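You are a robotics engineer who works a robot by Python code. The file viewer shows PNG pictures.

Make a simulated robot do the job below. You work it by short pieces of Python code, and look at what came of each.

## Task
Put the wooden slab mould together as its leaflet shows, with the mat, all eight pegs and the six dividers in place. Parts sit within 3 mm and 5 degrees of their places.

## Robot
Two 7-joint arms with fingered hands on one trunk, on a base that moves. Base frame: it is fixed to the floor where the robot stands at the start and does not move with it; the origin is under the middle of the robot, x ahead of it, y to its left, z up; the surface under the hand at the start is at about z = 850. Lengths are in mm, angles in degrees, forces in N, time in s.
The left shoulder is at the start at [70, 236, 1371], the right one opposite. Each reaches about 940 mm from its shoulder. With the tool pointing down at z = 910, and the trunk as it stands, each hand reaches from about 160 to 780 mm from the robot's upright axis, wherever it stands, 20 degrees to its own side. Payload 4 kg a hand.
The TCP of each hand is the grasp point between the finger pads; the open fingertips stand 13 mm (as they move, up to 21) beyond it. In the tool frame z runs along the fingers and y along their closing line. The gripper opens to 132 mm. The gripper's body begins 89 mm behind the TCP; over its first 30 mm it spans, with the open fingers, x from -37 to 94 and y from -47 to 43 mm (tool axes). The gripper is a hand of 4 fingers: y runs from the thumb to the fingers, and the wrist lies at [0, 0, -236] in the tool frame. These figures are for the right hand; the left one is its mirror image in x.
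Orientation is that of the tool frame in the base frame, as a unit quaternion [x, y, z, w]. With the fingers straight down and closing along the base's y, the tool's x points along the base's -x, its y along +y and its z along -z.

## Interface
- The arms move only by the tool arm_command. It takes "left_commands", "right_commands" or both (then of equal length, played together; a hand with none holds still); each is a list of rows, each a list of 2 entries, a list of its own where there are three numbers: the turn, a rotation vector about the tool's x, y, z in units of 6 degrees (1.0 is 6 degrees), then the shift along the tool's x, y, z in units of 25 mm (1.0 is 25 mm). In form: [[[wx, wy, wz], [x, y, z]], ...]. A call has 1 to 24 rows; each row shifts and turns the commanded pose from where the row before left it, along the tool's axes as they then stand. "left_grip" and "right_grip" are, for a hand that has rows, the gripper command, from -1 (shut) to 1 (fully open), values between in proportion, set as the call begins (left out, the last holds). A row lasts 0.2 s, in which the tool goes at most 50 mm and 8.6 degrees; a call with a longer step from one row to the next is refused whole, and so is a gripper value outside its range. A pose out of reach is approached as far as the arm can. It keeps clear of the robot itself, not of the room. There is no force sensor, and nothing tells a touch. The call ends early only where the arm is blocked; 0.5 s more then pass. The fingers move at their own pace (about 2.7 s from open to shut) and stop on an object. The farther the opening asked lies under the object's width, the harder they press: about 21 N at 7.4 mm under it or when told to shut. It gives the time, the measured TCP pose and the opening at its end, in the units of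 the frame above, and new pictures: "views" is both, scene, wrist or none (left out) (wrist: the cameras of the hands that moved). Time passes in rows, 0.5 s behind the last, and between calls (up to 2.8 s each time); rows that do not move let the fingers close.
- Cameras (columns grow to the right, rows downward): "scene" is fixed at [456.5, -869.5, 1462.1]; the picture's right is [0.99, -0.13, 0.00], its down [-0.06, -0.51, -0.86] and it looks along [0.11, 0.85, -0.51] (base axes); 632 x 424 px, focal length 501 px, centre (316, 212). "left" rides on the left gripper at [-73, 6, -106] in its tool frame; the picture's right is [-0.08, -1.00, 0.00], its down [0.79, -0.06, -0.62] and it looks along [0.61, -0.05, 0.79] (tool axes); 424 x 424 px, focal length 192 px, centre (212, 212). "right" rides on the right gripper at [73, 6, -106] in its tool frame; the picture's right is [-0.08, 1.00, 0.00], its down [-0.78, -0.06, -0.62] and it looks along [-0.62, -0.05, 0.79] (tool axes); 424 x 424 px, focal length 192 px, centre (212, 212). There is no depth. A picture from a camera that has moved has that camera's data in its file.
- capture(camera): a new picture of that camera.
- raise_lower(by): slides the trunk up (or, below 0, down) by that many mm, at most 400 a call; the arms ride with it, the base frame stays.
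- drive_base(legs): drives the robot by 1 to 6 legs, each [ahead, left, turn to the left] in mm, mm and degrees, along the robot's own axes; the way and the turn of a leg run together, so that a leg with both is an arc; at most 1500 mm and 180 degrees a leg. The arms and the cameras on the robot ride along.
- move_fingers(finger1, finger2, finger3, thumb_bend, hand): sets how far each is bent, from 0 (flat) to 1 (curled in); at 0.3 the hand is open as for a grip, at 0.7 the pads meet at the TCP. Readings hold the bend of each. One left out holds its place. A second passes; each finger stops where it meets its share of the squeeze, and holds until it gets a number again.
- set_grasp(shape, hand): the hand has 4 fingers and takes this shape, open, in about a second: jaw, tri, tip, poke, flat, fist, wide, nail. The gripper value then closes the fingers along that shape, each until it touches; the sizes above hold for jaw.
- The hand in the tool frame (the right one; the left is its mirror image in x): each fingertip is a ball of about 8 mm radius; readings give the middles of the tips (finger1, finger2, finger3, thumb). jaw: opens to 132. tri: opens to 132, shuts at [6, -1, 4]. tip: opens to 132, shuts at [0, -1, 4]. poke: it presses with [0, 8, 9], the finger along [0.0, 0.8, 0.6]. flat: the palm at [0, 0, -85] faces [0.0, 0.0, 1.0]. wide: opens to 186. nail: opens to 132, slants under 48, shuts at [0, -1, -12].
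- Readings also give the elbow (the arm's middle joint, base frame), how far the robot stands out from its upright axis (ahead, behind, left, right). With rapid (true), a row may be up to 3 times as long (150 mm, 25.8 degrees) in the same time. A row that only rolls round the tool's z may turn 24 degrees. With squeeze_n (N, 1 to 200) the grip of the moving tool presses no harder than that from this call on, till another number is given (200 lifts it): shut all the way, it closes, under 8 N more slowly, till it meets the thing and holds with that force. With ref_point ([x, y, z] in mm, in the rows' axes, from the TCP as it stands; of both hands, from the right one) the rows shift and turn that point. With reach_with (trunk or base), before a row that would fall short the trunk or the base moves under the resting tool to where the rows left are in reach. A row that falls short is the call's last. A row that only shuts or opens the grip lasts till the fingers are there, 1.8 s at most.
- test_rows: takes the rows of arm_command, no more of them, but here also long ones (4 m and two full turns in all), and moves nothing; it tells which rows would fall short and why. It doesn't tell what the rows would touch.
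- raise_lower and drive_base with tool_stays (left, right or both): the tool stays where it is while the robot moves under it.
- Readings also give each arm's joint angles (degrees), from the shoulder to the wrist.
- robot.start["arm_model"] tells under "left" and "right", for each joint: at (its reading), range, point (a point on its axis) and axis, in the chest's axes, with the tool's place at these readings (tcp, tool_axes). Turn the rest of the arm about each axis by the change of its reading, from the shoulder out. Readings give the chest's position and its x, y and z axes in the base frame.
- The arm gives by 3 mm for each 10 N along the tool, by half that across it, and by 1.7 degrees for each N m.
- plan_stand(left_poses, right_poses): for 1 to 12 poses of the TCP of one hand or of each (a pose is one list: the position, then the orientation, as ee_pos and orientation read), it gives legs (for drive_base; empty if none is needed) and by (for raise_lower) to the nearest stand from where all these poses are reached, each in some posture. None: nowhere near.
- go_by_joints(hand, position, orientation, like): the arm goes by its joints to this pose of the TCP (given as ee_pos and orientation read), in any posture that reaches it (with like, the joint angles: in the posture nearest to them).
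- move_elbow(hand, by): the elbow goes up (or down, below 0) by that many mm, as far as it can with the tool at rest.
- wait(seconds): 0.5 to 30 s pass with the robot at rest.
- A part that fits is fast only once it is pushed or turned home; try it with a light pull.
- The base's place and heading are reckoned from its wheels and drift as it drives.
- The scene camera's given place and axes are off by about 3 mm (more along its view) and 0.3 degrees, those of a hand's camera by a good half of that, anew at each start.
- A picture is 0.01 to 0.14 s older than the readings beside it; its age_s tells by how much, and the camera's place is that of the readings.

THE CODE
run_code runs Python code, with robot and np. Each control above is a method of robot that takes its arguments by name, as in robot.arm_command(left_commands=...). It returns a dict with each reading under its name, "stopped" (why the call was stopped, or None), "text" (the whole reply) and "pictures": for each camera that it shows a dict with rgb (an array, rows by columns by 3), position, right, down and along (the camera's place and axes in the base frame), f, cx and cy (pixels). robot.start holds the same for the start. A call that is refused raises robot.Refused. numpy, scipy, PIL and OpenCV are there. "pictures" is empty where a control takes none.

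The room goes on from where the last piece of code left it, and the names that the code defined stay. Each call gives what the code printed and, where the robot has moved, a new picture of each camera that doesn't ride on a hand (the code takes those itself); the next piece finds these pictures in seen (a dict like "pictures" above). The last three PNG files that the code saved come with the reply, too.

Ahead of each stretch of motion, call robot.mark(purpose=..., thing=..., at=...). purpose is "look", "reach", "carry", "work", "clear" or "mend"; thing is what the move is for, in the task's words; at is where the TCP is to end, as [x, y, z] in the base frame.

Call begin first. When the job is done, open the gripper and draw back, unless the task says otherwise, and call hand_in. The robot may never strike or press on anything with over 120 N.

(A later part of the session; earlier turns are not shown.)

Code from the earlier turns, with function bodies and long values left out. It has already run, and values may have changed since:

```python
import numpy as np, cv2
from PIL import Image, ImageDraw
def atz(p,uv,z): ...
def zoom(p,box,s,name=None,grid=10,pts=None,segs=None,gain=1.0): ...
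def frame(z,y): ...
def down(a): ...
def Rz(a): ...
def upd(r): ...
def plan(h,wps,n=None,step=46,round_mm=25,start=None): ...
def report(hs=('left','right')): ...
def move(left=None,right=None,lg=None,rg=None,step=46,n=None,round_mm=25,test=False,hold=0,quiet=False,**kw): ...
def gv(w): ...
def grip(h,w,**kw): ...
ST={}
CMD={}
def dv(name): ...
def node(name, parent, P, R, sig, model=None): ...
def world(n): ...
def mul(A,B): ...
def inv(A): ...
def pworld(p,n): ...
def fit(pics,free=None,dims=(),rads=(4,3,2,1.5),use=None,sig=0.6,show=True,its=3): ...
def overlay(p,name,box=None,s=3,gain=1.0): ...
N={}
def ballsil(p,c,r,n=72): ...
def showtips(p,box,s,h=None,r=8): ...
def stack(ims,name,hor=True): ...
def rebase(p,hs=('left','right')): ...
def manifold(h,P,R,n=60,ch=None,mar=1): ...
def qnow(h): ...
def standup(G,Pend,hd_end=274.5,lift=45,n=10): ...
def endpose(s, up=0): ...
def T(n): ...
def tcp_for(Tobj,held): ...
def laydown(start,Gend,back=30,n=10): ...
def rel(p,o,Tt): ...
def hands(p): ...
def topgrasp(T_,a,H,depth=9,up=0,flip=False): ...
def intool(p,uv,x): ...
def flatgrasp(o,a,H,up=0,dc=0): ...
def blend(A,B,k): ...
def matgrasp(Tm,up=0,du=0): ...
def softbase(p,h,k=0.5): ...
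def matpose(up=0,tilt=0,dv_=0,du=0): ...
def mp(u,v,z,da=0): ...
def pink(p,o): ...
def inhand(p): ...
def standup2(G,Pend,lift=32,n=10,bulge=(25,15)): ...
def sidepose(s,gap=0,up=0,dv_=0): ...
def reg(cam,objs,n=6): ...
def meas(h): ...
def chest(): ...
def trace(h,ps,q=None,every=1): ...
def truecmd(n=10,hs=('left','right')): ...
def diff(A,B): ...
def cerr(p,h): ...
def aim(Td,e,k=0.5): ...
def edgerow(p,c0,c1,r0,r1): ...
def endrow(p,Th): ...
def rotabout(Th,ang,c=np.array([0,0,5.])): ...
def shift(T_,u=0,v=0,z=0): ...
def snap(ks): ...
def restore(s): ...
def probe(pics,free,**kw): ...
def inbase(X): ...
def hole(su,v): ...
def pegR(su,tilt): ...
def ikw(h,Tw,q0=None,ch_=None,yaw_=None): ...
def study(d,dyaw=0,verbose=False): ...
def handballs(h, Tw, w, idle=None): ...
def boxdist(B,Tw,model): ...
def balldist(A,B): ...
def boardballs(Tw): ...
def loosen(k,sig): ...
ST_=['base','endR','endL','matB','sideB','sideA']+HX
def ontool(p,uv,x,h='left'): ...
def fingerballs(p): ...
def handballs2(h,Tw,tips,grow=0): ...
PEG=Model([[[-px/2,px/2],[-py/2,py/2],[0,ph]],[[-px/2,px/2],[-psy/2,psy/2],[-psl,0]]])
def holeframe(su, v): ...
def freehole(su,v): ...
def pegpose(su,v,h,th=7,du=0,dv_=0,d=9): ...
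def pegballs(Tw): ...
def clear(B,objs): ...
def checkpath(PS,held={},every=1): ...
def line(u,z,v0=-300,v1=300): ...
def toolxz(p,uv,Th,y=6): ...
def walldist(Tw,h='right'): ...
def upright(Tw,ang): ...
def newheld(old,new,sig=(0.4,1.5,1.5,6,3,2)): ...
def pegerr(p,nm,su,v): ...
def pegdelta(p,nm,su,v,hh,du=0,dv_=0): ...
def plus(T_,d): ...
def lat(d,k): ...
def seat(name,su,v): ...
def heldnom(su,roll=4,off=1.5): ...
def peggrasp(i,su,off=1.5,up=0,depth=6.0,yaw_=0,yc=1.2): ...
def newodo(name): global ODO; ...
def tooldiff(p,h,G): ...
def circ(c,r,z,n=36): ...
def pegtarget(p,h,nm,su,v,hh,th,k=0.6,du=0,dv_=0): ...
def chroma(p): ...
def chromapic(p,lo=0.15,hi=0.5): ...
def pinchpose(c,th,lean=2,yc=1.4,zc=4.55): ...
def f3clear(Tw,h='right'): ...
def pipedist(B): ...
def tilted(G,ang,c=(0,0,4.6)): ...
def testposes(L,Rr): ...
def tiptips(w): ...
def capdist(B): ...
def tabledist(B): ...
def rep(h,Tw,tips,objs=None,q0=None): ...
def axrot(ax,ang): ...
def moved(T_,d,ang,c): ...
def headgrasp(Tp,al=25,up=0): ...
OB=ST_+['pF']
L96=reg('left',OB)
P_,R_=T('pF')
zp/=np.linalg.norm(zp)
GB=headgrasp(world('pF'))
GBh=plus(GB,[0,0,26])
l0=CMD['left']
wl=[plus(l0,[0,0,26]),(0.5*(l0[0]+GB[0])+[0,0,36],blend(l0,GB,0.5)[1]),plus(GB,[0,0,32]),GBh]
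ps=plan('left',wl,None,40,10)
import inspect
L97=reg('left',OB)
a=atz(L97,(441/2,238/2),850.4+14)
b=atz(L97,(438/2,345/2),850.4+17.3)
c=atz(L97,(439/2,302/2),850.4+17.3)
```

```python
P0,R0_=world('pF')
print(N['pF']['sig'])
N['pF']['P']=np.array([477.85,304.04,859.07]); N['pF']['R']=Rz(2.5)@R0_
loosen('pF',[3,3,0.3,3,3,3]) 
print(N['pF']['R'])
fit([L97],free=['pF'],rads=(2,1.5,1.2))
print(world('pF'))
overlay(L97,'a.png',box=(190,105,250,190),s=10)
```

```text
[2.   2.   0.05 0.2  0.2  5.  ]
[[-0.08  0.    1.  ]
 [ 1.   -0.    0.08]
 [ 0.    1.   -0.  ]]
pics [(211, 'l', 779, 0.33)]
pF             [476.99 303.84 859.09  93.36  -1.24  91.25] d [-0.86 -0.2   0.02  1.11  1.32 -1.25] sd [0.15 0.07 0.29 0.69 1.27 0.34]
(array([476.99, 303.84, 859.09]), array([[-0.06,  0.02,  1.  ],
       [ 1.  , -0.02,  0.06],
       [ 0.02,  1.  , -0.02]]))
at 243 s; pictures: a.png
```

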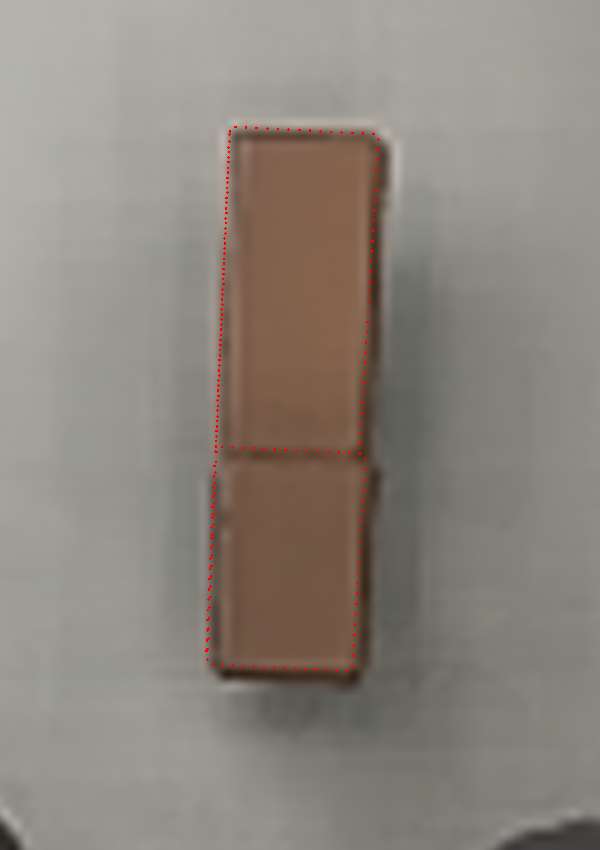

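```python
GB=headgrasp(world('pF'))
print(GB)
tp=ST['left_fingertips']; print(tp, ST['left_bend'])
for k in (26,12,0): rep('left',plus(GB,[0,0,k]),tp,objs=ST_)
B=handballs2('left',GB,tp); print([clear(B[i*18:i*18+18],['pF']) for i in range(4)])
print(mul(inv(GB),world('pF')))
```

```text
(array([487.84, 303.99, 864.34]), array([[ 0.9 ,  0.06, -0.42],
       [ 0.05, -1.  , -0.02],
       [-0.42,  0.  , -0.91]]))
[[-23.1, 101.1, -11.0], [0.0, 21.9, 5.4], [23.1, 101.8, -12.0], [-0.2, -24.3, 4.4]] [0.02, 0.62, 0.01, 0.62]
[488. 304. 890.] ['endL 93.6', 'endL 72.4', 'endL 54.8', 'peg5 20.5'] body endL 52.9 table 26.8 cap 87 pipe 41 ([73, 5, -116, 87, -68, 9, 76], 0.0)
[488. 304. 876.] ['endL 85.4', 'endL 64.7', 'endL 45.9', 'holder 13.2'] body endL 40.0 table 12.8 cap 83 pipe 41 ([72, 4, -117, 85, -67, 9, 75], 0.0)
[488. 304. 864.] ['endL 79.6', 'endL 58.8', 'endL 40.1', 'holder 8.3'] body endL 29.3 table 0.8 cap 82 pipe 41 ([71, 4, -118, 83, -66, 8, 74], 0.0)
['pF 77.8', 'pF 8.8', 'pF 76.1', 'pF 9.0']
(array([-7.6 , -0.5 ,  9.34]), array([[-0.01, -0.4 ,  0.92],
       [-1.  ,  0.02, -0.  ],
       [-0.02, -0.92, -0.4 ]]))
at 243 s; pictures: none, as the robot has not moved
```

```python
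robot.mark(purpose='mend',thing='fallen peg: regrip by its head',at=GB[0].round().tolist())
G=aim(GB,cerr(L97,'left'),0.4)
move(left=[plus(G,[0,0,14]),G],step=14,round_mm=8)
L98=reg('left',OB)
fit([L98],free=hands(L98)[:1])
print(cerr(L98,'left'), rel(L98,'left',GB))
print(probe([L98],['pF']))
overlay(L98,'a.png',s=2)
```

```text
left pos [486.41 304.35 865.7 ] err [-1.37  0.31  2.14] rot [ 0.02 -0.04 -0.35] w 27.3 q [71, 4, -117, 84, -67, 8, 75]
pics [(212, 'l', 677, 0.34)]
left@243.70    [485.6  304.67 866.22   3.17  25.01 179.81] d [-0.88 -1.14  0.79 -0.23 -0.    0.01] sd [0.06 0.06 0.12 0.07 0.07 0.05]
[-1.27  0.28  2.67 -0.16 -0.   -0.27] [-1.99 -0.41 -1.15 -0.08 -0.01  0.24]
{'pF': array([ 1.07,  0.37,  0.04, -0.7 ,  0.04,  0.46])}
at 244 s; pictures: scene, a.png
```

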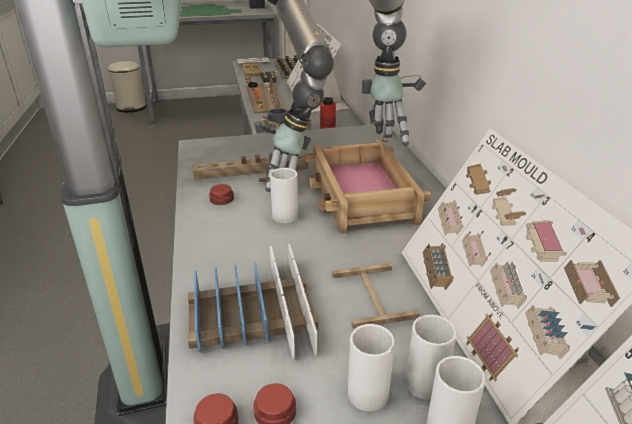

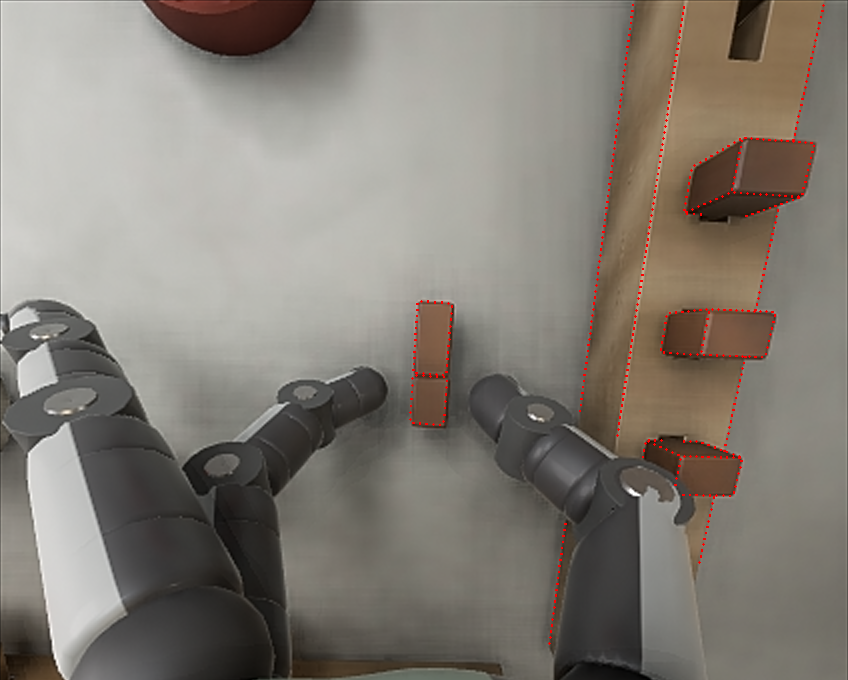

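```python
fit([L98],free=hands(L98)[:1]+['pF'],show=False)
GB=headgrasp(world('pF')); e=diff(pworld(L98,'left'),GB); print(e)
move(left=[plus(CMD['left'],[-e[0],-e[1],-0.6*e[2]])])
grip('left',4.5,squeeze_n=10)
print(ST['left_bend'],ST['left_fingertips'],ST['left_gripper_width'])
L99=reg('left',OB)
fit([L99],free=hands(L99)[:1])
print(probe([L99],['pF']))
overlay(L99,'a.png',box=(140,120,300,240),s=5)
```

```text
[-2.4   0.08  1.68 -0.19 -0.01 -0.61]
left pos [486.61 304.15 865.5 ] err [-3.57  0.19  2.95] rot [ 0.26  0.08 -0.29] w 27.8 q [71, 4, -117, 84, -67, 8, 75]
left pos [489.41 306.14 864.8 ] err [-0.77  2.18  2.25] rot [ 0.31  0.08 -0.06] w 18.7 q [71, 4, -117, 84, -67, 8, 75]
  tips [[-22.5, 99.7, -9.8], [0.6, 14.1, 4.4], [23.1, 101.8, -12.0], [0.4, -20.2, 2.9]]
[0.02, 0.67, 0.02, 0.64] [[-22.5, 99.7, -9.8], [0.6, 14.1, 4.4], [23.1, 101.8, -12.0], [0.4, -20.2, 2.9]] 18.7
pics [(213, 'l', 656, 0.31)]
left@244.80    [ 488.02  305.71  865.56    3.59   25.06 -179.64] d [-0.96 -0.25  0.5  -0.04  0.04  0.04] sd [0.06 0.07 0.13 0.07 0.07 0.05]
{'pF': array([-0.74,  2.42, -0.01, -0.06,  0.22,  2.21])}
at 245 s; pictures: scene, a.png
```

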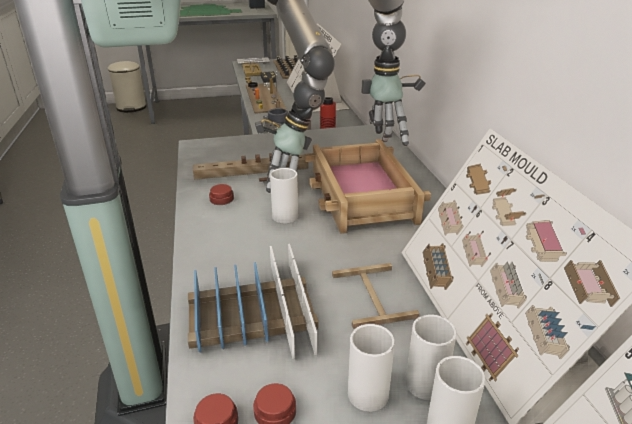

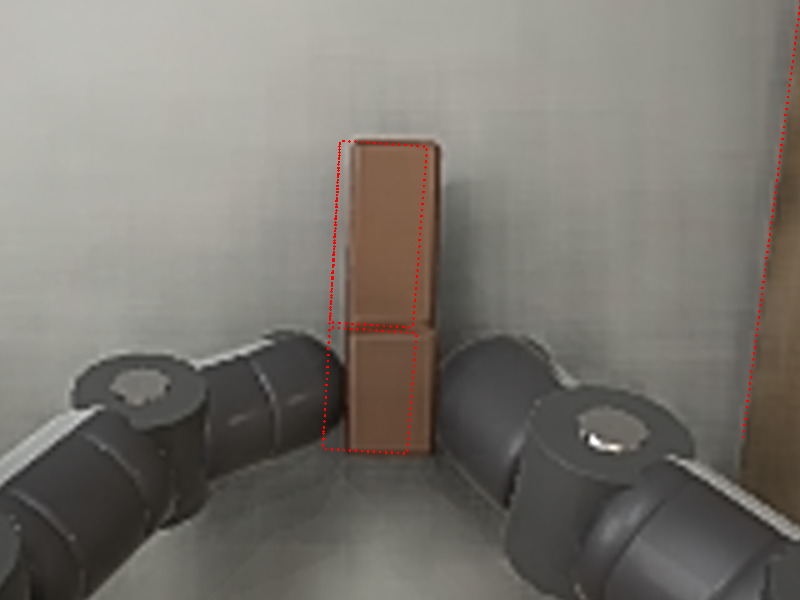

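```python
r=robot.wait(seconds=0.5); upd(r); report(('left',))
print(ST['left_bend'],ST['left_fingertips'],ST['left_gripper_width'])
L100=reg('left',OB)
fit([L100],free=hands(L100)[:1])
fit([L100],free=['pF'])
overlay(L100,'a.png',box=(140,120,300,240),s=5)
print(mul(inv(pworld(L100,'left')),world('pF')))
```

```text
left pos [489.51 305.34 863.7 ] err [-0.67  1.38  1.15] rot [ 0.17  0.19 -0.15] w 15.6 q [71, 4, -117, 84, -67, 8, 75]
[0.15, 0.7, 0.13, 0.65] [[-23.4, 89.0, -2.1], [-0.6, 9.1, 2.4], [22.6, 90.7, -3.0], [0.0, -15.8, 2.4]] 15.6
pics [(214, 'l', 626, 0.34)]
left@245.40    [ 488.31  305.68  864.94    3.63   25.21 -179.72] d [-1.03 -0.42  1.1   0.07 -0.02  0.11] sd [0.06 0.08 0.13 0.07 0.07 0.05]
pics [(214, 'l', 691, 0.32)]
pF             [478.01 306.47 859.17  94.55  -1.16  92.09] d [ 0.16  2.43  0.1   0.95  2.16 -0.04] sd [0.16 0.11 0.28 1.06 2.44 0.45]
(array([-7.6 , -1.8 ,  9.97]), array([[-0.02, -0.39,  0.92],
       [-1.  ,  0.02, -0.02],
       [-0.01, -0.92, -0.39]]))
at 245 s; pictures: scene, a.png
```

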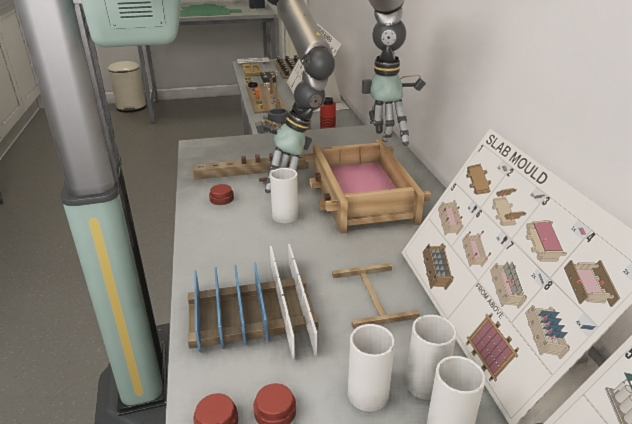

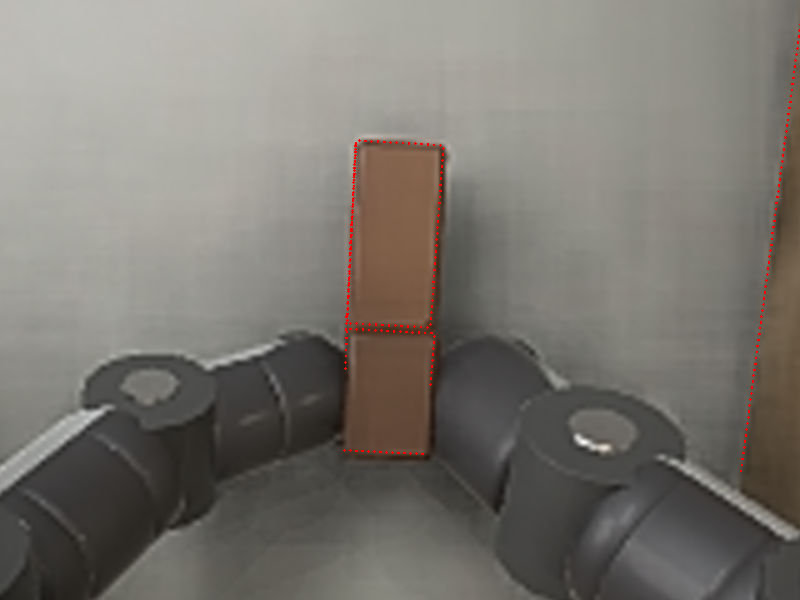

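```python
r=robot.capture(camera='left'); print({k:v for k,v in r.items() if k not in('pictures',)})
Image.fromarray(r['pictures']['left']['rgb']).resize((848,848)).save('a.png')
```

```text
{'stopped': None, 'text': 'taken', 'taken': ''}
at 245 s; pictures: a.png
```

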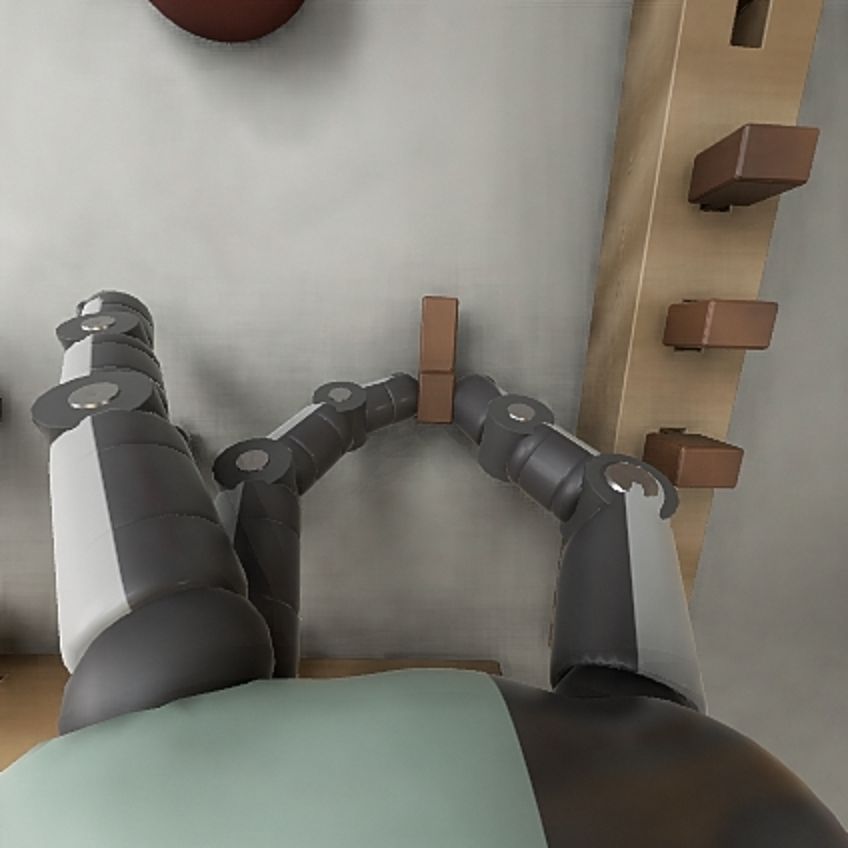

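```python
Dl=mul(inv(pworld(L100,'left')),world('pF'))
print(N['pR'].keys(), N['pR']['parent'], N.get('pL',{}).get('parent'))
robot.mark(purpose='mend',thing='fallen peg: lift it',at=(CMD['left'][0]+[0,0,45]).round().tolist())
move(left=[plus(CMD['left'],[0,0,8]),plus(CMD['left'],[0,0,20]),plus(CMD['left'],[0,0,45])],n=4,round_mm=0)
print(ST['left_bend'],ST['left_fingertips'],ST['left_gripper_width'])
L101=reg('left',ST_)
fit([L101],free=hands(L101)[:1])
overlay(L101,'a.png',s=2)
```

```text
dict_keys(['parent', 'P', 'R', 'P0', 'R0', 'sig', 'model', 'sd']) right left
left pos [487.51 304.24 907.3 ] err [-2.67  0.29 -0.25] rot [-0.18  0.06 -0.19] w 12.8 q [75, 6, -114, 91, -69, 9, 79]
[0.21, 0.69, 0.2, 0.65] [[-23.3, 83.4, -0.2], [-0.6, 10.1, 3.9], [22.7, 84.3, 1.2], [-0.7, -16.0, 2.9]] 12.8
pics [(215, 'l', 590, 0.25)]
left@246.70    [486.02 305.21 908.43   3.17  25.11 179.62] d [-1.2   0.47  1.1  -0.09 -0.03 -0.01] sd [0.1  0.09 0.14 0.08 0.07 0.04]
at 247 s; pictures: scene, a.png
```

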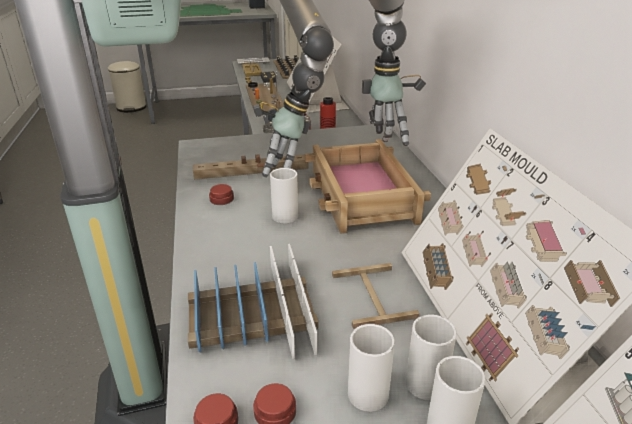

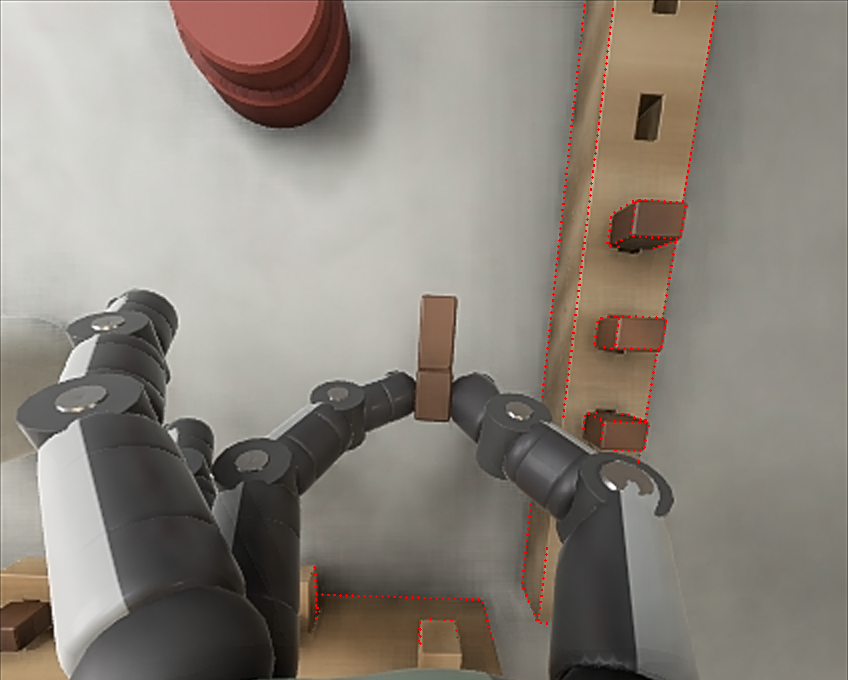

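```python
node('pL','left',Dl[0],Dl[1],[1.5,1.5,1.5,5,3,3],PEG)
L101=reg('left',ST_+['pL'])
fit([L101],free=hands(L101)[:1],show=False)
fit([L101],free=['pL'],rads=(3,2,1.5,1.2))
print(T('pL'))
overlay(L101,'a.png',box=(170,130,270,230),s=8)
Tt=tcp_for(pegpose(-1,128,5,th=0),'pL'); print(Tt)
for hh in (5,-4,-8,-12):
    for tp in (ST['left_fingertips'],[[-23,40,5],[0,10,4],[23,40,5],[0,-16,3]],[[-23,8,5],[0,10,4],[23,8,5],[0,-16,3]]):
        rep('left',tcp_for(pegpose(-1,128,hh,th=0),'pL'),tp)
```

```text
pics [(216, 'l', 656, 0.24)]
pL             [  -8.59   -1.52    8.48  -92.12    4.24 -111.68] d [-0.99  0.29 -1.48  3.84 -1.55 -0.8 ] sd [0.28 0.21 0.59 1.73 2.75 1.17]
(array([-8.59, -1.52,  8.48]), array([[-0.04, -0.37,  0.93],
       [-1.  ,  0.08, -0.01],
       [-0.07, -0.93, -0.37]]))
(array([595.56, 327.04, 955.6 ]), array([[-0.01, -1.  , -0.01],
       [-0.37,  0.01, -0.93],
       [ 0.93, -0.  , -0.37]]))
[596. 327. 956.] ['peg5 44.1', 'sideA 21.9', 'endL 81.5', 'sideA 14.8'] body holder 50.9 table 54.4 cap 154 pipe 155 ([68, 40, -125, 89, 5, 37, -43], 0.0)
[596. 327. 956.] ['endL 19.1', 'sideA 22.2', 'endL 55.1', 'sideA 15.4'] body holder 50.9 table 54.4 cap 187 pipe 156 ([68, 40, -125, 89, 5, 37, -43], 0.0)
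[596. 327. 956.] ['sideA 7.6', 'sideA 22.2', 'sideA 40.3', 'sideA 15.4'] body holder 50.9 table 54.4 cap 210 pipe 166 ([68, 40, -125, 89, 5, 37, -43], 0.0)
[596. 327. 947.] ['peg5 36.5', 'sideA 15.4', 'endL 75.4', 'sideA 5.8'] body holder 45.5 table 45.4 cap 152 pipe 154 ([67, 39, -125, 88, 6, 37, -42], 0.0)
[596. 327. 947.] ['endL 15.0', 'sideA 15.7', 'endL 46.8', 'sideA 6.4'] body holder 45.5 table 45.4 cap 185 pipe 156 ([67, 39, -125, 88, 6, 37, -42], 0.0)
[596. 327. 947.] ['endL -0.5', 'sideA 15.7', 'sideA 32.0', 'sideA 6.4'] body holder 45.5 table 45.4 cap 207 pipe 166 ([67, 39, -125, 88, 6, 37, -42], 0.0)
[596. 327. 943.] ['peg5 33.2', 'sideA 13.1', 'endL 72.9', 'sideA 1.8'] body holder 43.4 table 41.4 cap 151 pipe 154 ([67, 38, -125, 87, 7, 38, -42], 0.0)
[596. 327. 943.] ['endL 14.1', 'sideA 13.3', 'endL 43.2', 'sideA 2.4'] body holder 43.4 table 41.4 cap 184 pipe 156 ([67, 38, -125, 87, 7, 38, -42], 0.0)
[596. 327. 943.] ['endL -4.2', 'sideA 13.3', 'sideA 28.4', 'sideA 2.4'] body holder 43.4 table 41.4 cap 206 pipe 166 ([67, 38, -125, 87, 7, 38, -42], 0.0)
[596. 327. 939.] ['peg5 30.0', 'sideA 11.4', 'endL 70.5', 'sideA -2.2'] body holder 41.4 table 37.4 cap 150 pipe 154 ([66, 38, -126, 86, 7, 38, -42], 0.0)
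[596. 327. 939.] ['endL 13.9', 'sideA 11.5', 'endL 39.7', 'sideA -1.6'] body holder 41.4 table 37.4 cap 183 pipe 156 ([66, 38, -126, 86, 7, 38, -42], 0.0)
[596. 327. 939.] ['endL -5.9', 'sideA 11.5', 'sideA 25.0', 'sideA -1.6'] body holder 41.4 table 37.4 cap 205 pipe 166 ([66, 38, -126, 86, 7, 38, -42], 0.0)
at 247 s; pictures: a.png
```

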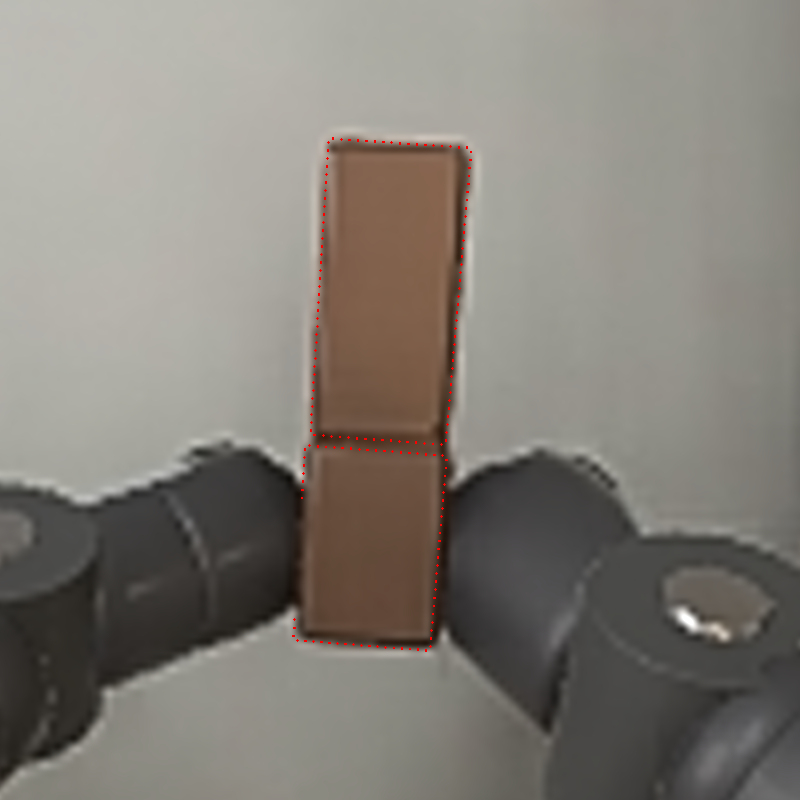

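```python
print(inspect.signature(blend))
A=CMD['left']; Tt=tcp_for(pegpose(-1,128,6,th=0),'pL')
mid=blend(A,Tt,0.5); mid=(np.array([535,315,985.]),mid[1])
wl=[mid,plus(Tt,[0,0,22]),Tt]
PS=plan('left',wl,step=35,round_mm=20)
print(type(PS),len(PS))
checkpath({'left':PS},held={'left':'pL'})
q=ST['left_joint angles']
for P_ in PS:
    q,e=ikw('left',P_,q); print(q,e)
move(left=wl,step=35,round_mm=20,test=True)
```

```text
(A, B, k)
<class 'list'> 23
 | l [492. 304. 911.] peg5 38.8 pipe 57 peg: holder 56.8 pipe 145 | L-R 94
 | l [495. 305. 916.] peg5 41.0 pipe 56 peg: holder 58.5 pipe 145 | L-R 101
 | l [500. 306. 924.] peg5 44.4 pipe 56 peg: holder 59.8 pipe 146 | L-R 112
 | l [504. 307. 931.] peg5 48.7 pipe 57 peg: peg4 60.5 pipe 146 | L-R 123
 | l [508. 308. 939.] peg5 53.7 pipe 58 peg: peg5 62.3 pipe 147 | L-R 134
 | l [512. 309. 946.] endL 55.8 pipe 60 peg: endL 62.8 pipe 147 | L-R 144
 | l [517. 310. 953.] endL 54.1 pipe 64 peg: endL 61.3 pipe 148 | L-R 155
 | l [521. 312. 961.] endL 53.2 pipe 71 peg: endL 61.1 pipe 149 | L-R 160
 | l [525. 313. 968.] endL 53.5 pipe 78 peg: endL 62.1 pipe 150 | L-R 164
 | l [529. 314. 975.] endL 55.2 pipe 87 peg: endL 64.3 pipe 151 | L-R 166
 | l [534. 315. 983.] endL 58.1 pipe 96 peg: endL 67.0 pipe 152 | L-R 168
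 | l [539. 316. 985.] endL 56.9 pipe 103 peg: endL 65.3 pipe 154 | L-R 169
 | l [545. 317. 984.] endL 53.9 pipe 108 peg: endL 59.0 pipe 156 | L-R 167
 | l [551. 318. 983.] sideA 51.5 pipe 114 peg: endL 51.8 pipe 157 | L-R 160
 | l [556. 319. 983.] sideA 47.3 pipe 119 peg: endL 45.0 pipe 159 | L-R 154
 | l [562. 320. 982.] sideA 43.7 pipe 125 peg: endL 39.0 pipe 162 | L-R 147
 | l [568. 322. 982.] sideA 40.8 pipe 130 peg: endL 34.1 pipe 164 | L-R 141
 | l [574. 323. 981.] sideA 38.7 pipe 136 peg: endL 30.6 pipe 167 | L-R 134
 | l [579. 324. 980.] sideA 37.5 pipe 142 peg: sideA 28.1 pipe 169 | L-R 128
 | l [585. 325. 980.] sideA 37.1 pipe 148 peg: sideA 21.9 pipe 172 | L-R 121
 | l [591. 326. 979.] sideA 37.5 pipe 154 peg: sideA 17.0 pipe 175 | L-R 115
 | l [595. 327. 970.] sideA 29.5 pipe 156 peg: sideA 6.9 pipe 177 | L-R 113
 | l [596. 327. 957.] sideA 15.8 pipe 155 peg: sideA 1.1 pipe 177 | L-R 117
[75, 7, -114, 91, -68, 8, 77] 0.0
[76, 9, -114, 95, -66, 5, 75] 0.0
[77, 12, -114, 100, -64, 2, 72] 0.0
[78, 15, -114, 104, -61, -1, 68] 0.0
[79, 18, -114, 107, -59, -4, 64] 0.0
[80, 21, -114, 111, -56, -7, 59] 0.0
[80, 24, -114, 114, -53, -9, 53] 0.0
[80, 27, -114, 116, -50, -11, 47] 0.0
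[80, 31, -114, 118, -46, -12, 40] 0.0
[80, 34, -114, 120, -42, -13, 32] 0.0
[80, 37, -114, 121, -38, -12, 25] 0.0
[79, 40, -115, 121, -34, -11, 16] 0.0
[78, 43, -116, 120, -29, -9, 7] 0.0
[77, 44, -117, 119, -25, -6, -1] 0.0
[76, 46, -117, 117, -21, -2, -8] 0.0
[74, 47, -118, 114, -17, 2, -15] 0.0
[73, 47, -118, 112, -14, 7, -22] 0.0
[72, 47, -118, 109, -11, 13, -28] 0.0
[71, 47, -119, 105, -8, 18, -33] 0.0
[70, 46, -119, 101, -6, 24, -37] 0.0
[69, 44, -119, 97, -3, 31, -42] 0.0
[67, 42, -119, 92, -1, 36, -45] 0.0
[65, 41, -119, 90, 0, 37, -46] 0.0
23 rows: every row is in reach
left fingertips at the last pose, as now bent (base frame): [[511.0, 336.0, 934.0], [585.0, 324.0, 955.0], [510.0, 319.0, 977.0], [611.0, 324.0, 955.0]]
at 247 s; pictures: scene
```

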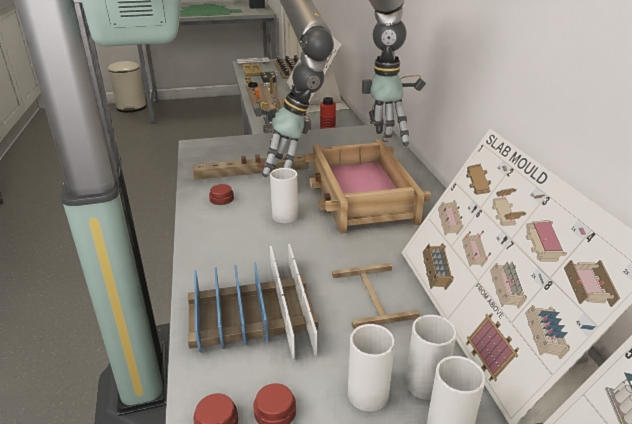

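```python
Tt=tcp_for(pegpose(-1,128,6,th=0,du=-2.5),'pL')
wl=[mid,plus(Tt,[0,0,22]),Tt]
robot.mark(purpose='carry',thing='peg into the near-left end-board tenon',at=Tt[0].round().tolist())
move(left=wl,step=35,round_mm=20)
print(ST['left_bend'],ST['left_fingertips'],ST['left_gripper_width'])
L102=reg('left',ST_+['pL']); R102=reg('right',ST_+['pL'])
overlay(L102,'a.png',s=2); overlay(R102,'b.png',s=2)
```

```text
left pos [593.13 326.45 956.7 ] err [ 0.06 -0.41  0.09] rot [-0.19  0.07 -0.23] w 4.8 q [66, 42, -119, 92, -1, 36, -46]
[0.01, 0.69, 0.0, 0.68] [[-22.5, 101.6, -12.1], [0.0, 10.3, 5.2], [23.4, 102.8, -12.1], [0.3, -11.9, 2.8]] 4.8
at 252 s; pictures: scene, a.png, b.png
```

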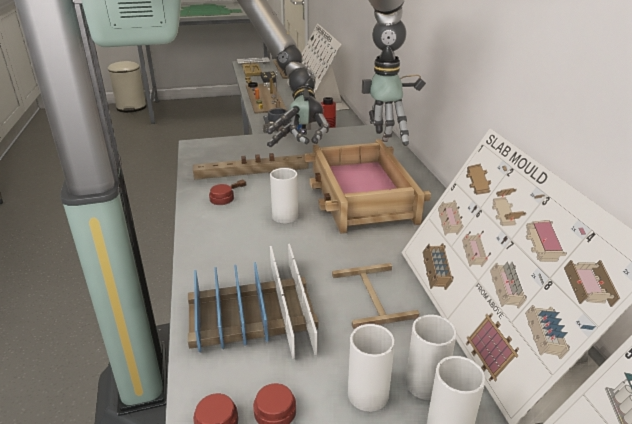

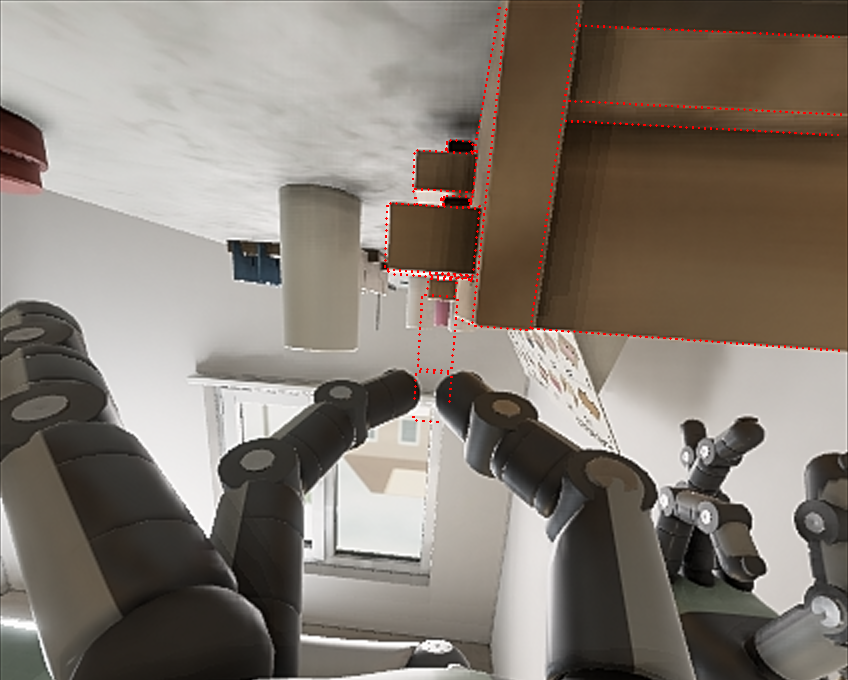

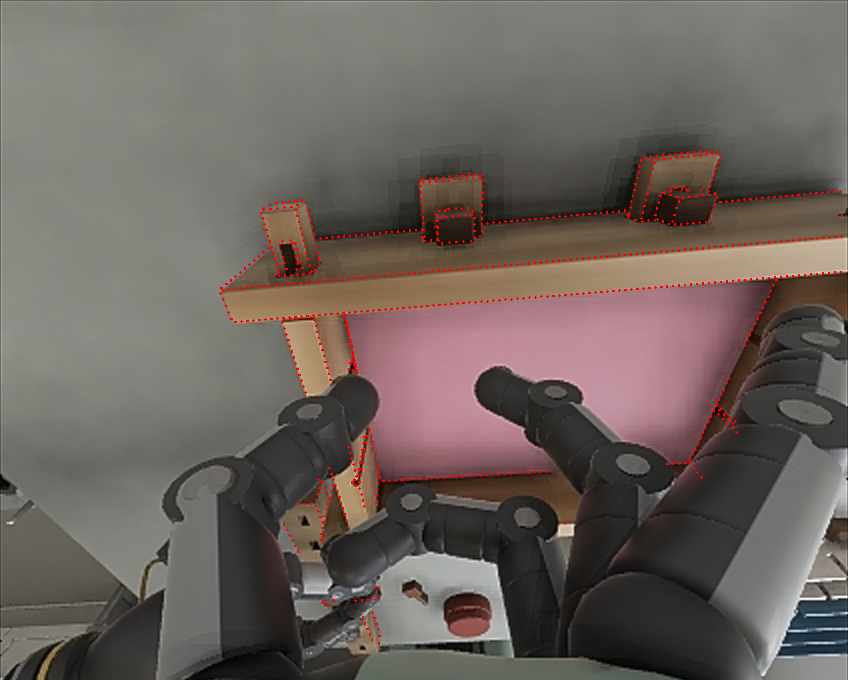

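```python
R102=reg('right',ST_); L102=reg('left',ST_); S102=reg('scene',ST_)
fit([R102],free=hands(R102)[1:]); fit([L102],free=hands(L102)[:1])
zoom(R102,(185,275,255,330),12,'a.png'); zoom(S102,(200,165,260,210),14,'b.png',grid=5)
```

```text
pics [(219, 'r', 924, 0.17)]
right@252.40   [768.19 281.12 985.51   3.91   0.01 179.9 ] d [ 0.93 -0.15  0.23  0.04 -0.01 -0.11] sd [0.06 0.12 0.13 0.05 0.03 0.02]
pics [(220, 'l', 650, 0.31)]
left@252.40    [ 591.63  326.47  956.81  -91.26  -68.5  -179.34] d [-0.73 -0.06  0.06 -0.05 -0.01  0.08] sd [0.05 0.1  0.05 0.04 0.04 0.04]
at 252 s; pictures: a.png, b.png
```

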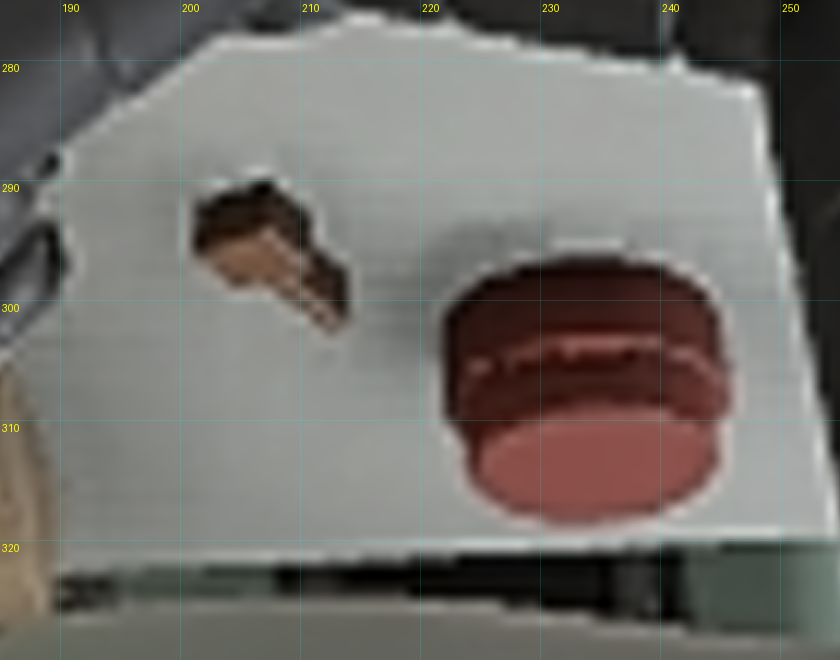

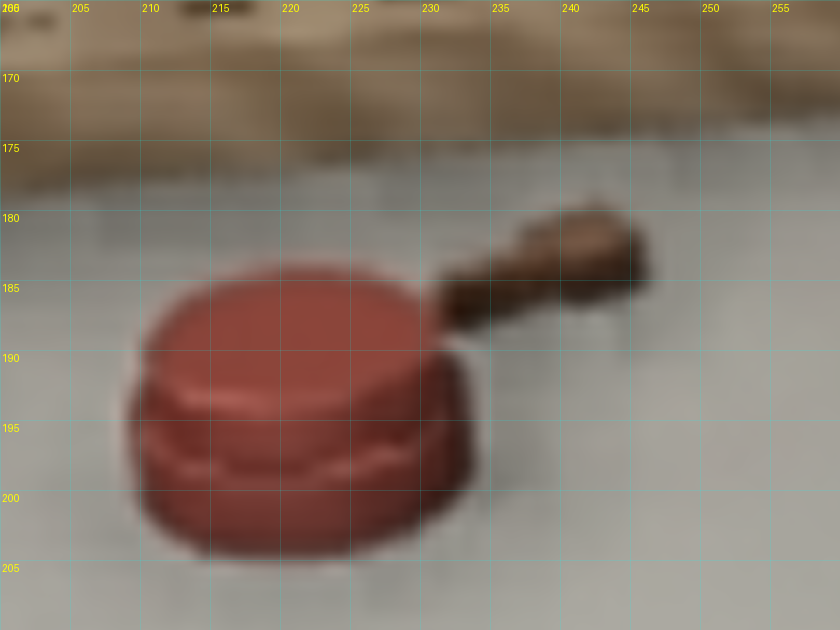

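```python
a=atz(R102,(204.8,296.3),861.6); b=atz(R102,(212.8,302.0),861.6); c=atz(S102,(241.5,182),861.6); print(a,b,c)
d=a-b; hd=np.degrees(np.arctan2(d[1],d[0])); print(hd,np.linalg.norm(d))
def flatR(hd):
    z=np.array([np.cos(np.radians(hd)),np.sin(np.radians(hd)),0]); x=np.array([0,0,1.]); return np.c_[x,np.cross(z,x),z]
N['pF']['P']=a-d/np.linalg.norm(d)*8-[0,0,5.6]; N['pF']['R']=flatR(hd); loosen('pF',[4,4,0.05,0.2,0.2,8])
R102=reg('right',ST_+['pF']); S102=reg('scene',ST_+['pF'])
fit([R102,S102],free=['pF'],rads=(2,1.5,1.2))
print(world('pF'))
overlay(R102,'a.png',box=(185,275,255,330),s=12); overlay(S102,'b.png',box=(200,165,260,210),s=14)
```

```text
[412.19 299.53 861.6 ] [384.97 280.99 861.6 ] [408.78 294.7  861.6 ]
34.25444060877639 32.9330185733731
pics [(222, 'r', 935, 0.16), (223, 's', 708, 0.17)]
pF             [402.57 292.75 856.    32.88 -89.99 179.04] d [-3.01 -2.28  0.   -0.    0.   -2.33] sd [0.72 0.48 0.05 0.2  0.2  2.11]
(array([402.57, 292.75, 856.  ]), array([[ 0.  ,  0.53,  0.85],
       [ 0.  , -0.85,  0.53],
       [ 1.  ,  0.  , -0.  ]]))
at 252 s; pictures: a.png, b.png
```

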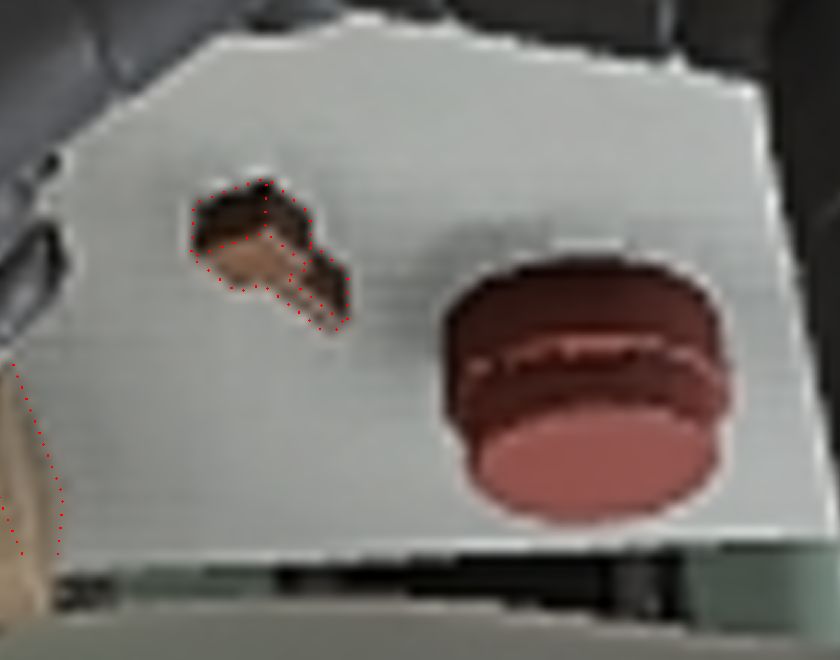

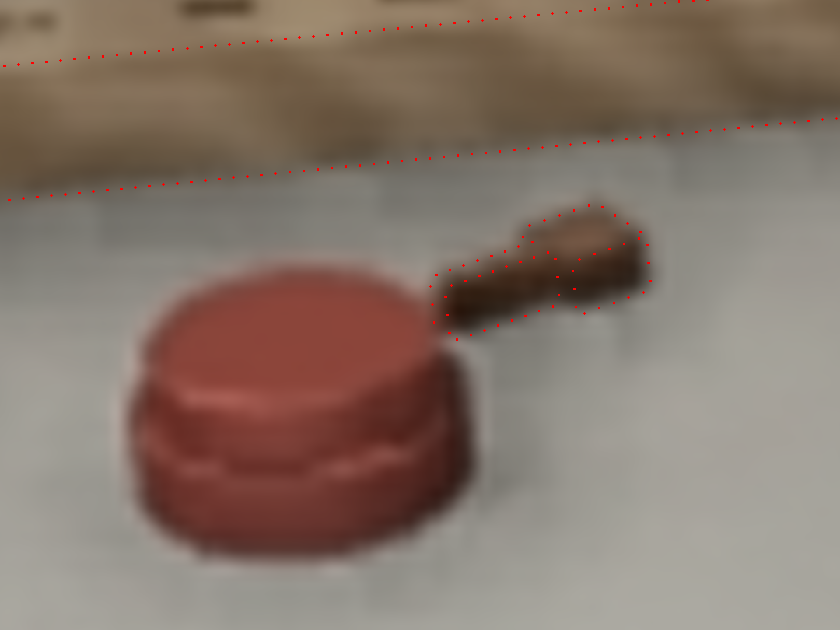

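```python
OB=ST_+['pF']
print(ST_)
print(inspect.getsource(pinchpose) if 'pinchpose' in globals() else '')
Lpark=(np.array([340,560,1060.]),down(0))
print(down(0),down(90),CMD['left'][1])
for yw in (-90,-45,0,45,90,135,180):
    print(yw,ikw('left',(Lpark[0],down(yw))))
G5=peggrasp(5,1,off=1.8); print(G5, ikw('right',G5))
for su,v in ((1,128),(1,-128),(-1,-128),(-1,128)):
    for hh in (6,-20):
        Tp=pegpose(su,v,hh,th=1); D=mul(inv(peggrasp(5,su,off=1.8)),world('peg5')); Tt=mul(Tp,inv(D))
        print(su,v,hh,end=' '); rep('right',Tt,[[22.4,102.8,-13.6],[0,16,5],[-23,-22,-44],[0,-18,3.5]]); print('   wall',walldist(Tt))
```

```text
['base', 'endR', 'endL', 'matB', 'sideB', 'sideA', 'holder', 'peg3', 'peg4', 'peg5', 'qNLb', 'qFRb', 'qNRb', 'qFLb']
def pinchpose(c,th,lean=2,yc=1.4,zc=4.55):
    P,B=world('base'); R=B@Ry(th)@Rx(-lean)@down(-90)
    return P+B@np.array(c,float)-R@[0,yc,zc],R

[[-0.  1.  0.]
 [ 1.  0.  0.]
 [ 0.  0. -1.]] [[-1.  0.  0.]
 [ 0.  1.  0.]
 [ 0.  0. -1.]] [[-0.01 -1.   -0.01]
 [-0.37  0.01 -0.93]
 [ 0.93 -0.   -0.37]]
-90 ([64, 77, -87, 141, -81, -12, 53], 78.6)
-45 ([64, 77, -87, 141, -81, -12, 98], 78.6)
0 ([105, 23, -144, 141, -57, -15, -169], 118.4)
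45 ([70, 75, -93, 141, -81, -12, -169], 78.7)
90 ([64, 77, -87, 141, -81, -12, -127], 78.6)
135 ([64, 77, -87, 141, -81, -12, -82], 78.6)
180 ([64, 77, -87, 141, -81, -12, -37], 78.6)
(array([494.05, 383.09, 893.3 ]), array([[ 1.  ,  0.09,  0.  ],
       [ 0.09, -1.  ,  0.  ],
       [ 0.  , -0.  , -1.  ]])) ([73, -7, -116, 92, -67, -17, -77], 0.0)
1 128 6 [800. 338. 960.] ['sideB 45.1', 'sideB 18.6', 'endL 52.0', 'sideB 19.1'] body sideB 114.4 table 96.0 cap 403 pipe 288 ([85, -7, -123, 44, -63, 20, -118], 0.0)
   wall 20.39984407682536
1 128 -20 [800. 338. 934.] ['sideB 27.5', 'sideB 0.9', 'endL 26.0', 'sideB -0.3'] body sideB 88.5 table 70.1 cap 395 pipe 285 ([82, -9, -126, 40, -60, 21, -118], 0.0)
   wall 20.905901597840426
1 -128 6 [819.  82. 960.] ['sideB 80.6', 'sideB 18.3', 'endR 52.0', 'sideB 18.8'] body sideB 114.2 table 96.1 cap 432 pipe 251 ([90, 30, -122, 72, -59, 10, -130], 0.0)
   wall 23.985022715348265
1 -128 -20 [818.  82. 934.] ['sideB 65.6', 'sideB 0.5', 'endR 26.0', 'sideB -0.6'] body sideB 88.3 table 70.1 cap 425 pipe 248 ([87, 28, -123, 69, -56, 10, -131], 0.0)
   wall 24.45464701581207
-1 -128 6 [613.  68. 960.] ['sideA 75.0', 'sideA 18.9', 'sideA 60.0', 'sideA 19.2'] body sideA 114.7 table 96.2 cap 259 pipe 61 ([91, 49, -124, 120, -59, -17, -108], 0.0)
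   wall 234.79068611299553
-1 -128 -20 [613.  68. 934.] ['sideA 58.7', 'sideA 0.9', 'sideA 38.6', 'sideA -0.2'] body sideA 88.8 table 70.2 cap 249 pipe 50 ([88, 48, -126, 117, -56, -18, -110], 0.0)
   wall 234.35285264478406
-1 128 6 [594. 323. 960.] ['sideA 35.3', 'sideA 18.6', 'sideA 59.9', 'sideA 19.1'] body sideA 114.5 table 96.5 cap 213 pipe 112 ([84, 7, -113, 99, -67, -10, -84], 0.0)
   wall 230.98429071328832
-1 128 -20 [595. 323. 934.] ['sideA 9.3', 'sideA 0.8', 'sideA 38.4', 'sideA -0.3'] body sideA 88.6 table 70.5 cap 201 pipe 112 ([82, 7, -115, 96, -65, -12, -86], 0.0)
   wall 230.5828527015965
at 252 s; pictures: none, as the robot has not moved
```

```python
for P_ in ([450,560,1010],[420,600,1000],[430,620,980],[400,640,980]):
    for lean in (0,20,35):
        R_=axrot([1,0,0],-lean)@down(180)
        print(P_,lean,np.round(R_[:,2],2),ikw('left',(np.array(P_,float),R_)))
```

```text
[450, 560, 1010] 0 [ 0.  0. -1.] ([106, 55, -138, 138, -59, -18, -25], 0.0)
[450, 560, 1010] 20 [ 0.   -0.34 -0.94] ([87, 80, -115, 131, -56, -3, -53], 0.0)
[450, 560, 1010] 35 [ 0.   -0.57 -0.82] ([81, 84, -113, 123, -48, 14, -65], 0.0)
[420, 600, 1000] 0 [ 0.  0. -1.] ([95, 72, -126, 139, -67, -22, -38], 0.0)
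[420, 600, 1000] 20 [ 0.   -0.34 -0.94] ([79, 88, -109, 130, -57, -1, -63], 0.0)
[420, 600, 1000] 35 [ 0.   -0.57 -0.82] ([75, 90, -109, 120, -50, 17, -74], 0.0)
[430, 620, 980] 0 [ 0.  0. -1.] ([92, 74, -126, 133, -64, -22, -45], 0.0)
[430, 620, 980] 20 [ 0.   -0.34 -0.94] ([79, 87, -112, 124, -54, 0, -67], 0.0)
[430, 620, 980] 35 [ 0.   -0.57 -0.82] ([76, 88, -113, 114, -48, 20, -77], 0.0)
[400, 640, 980] 0 [ 0.  0. -1.] ([83, 83, -117, 135, -65, -24, -52], 0.0)
[400, 640, 980] 20 [ 0.   -0.34 -0.94] ([73, 92, -107, 125, -54, 1, -73], 0.0)
[400, 640, 980] 35 [ 0.   -0.57 -0.82] ([71, 92, -109, 114, -49, 21, -82], 0.0)
at 252 s; pictures: none, as the robot has not moved
```

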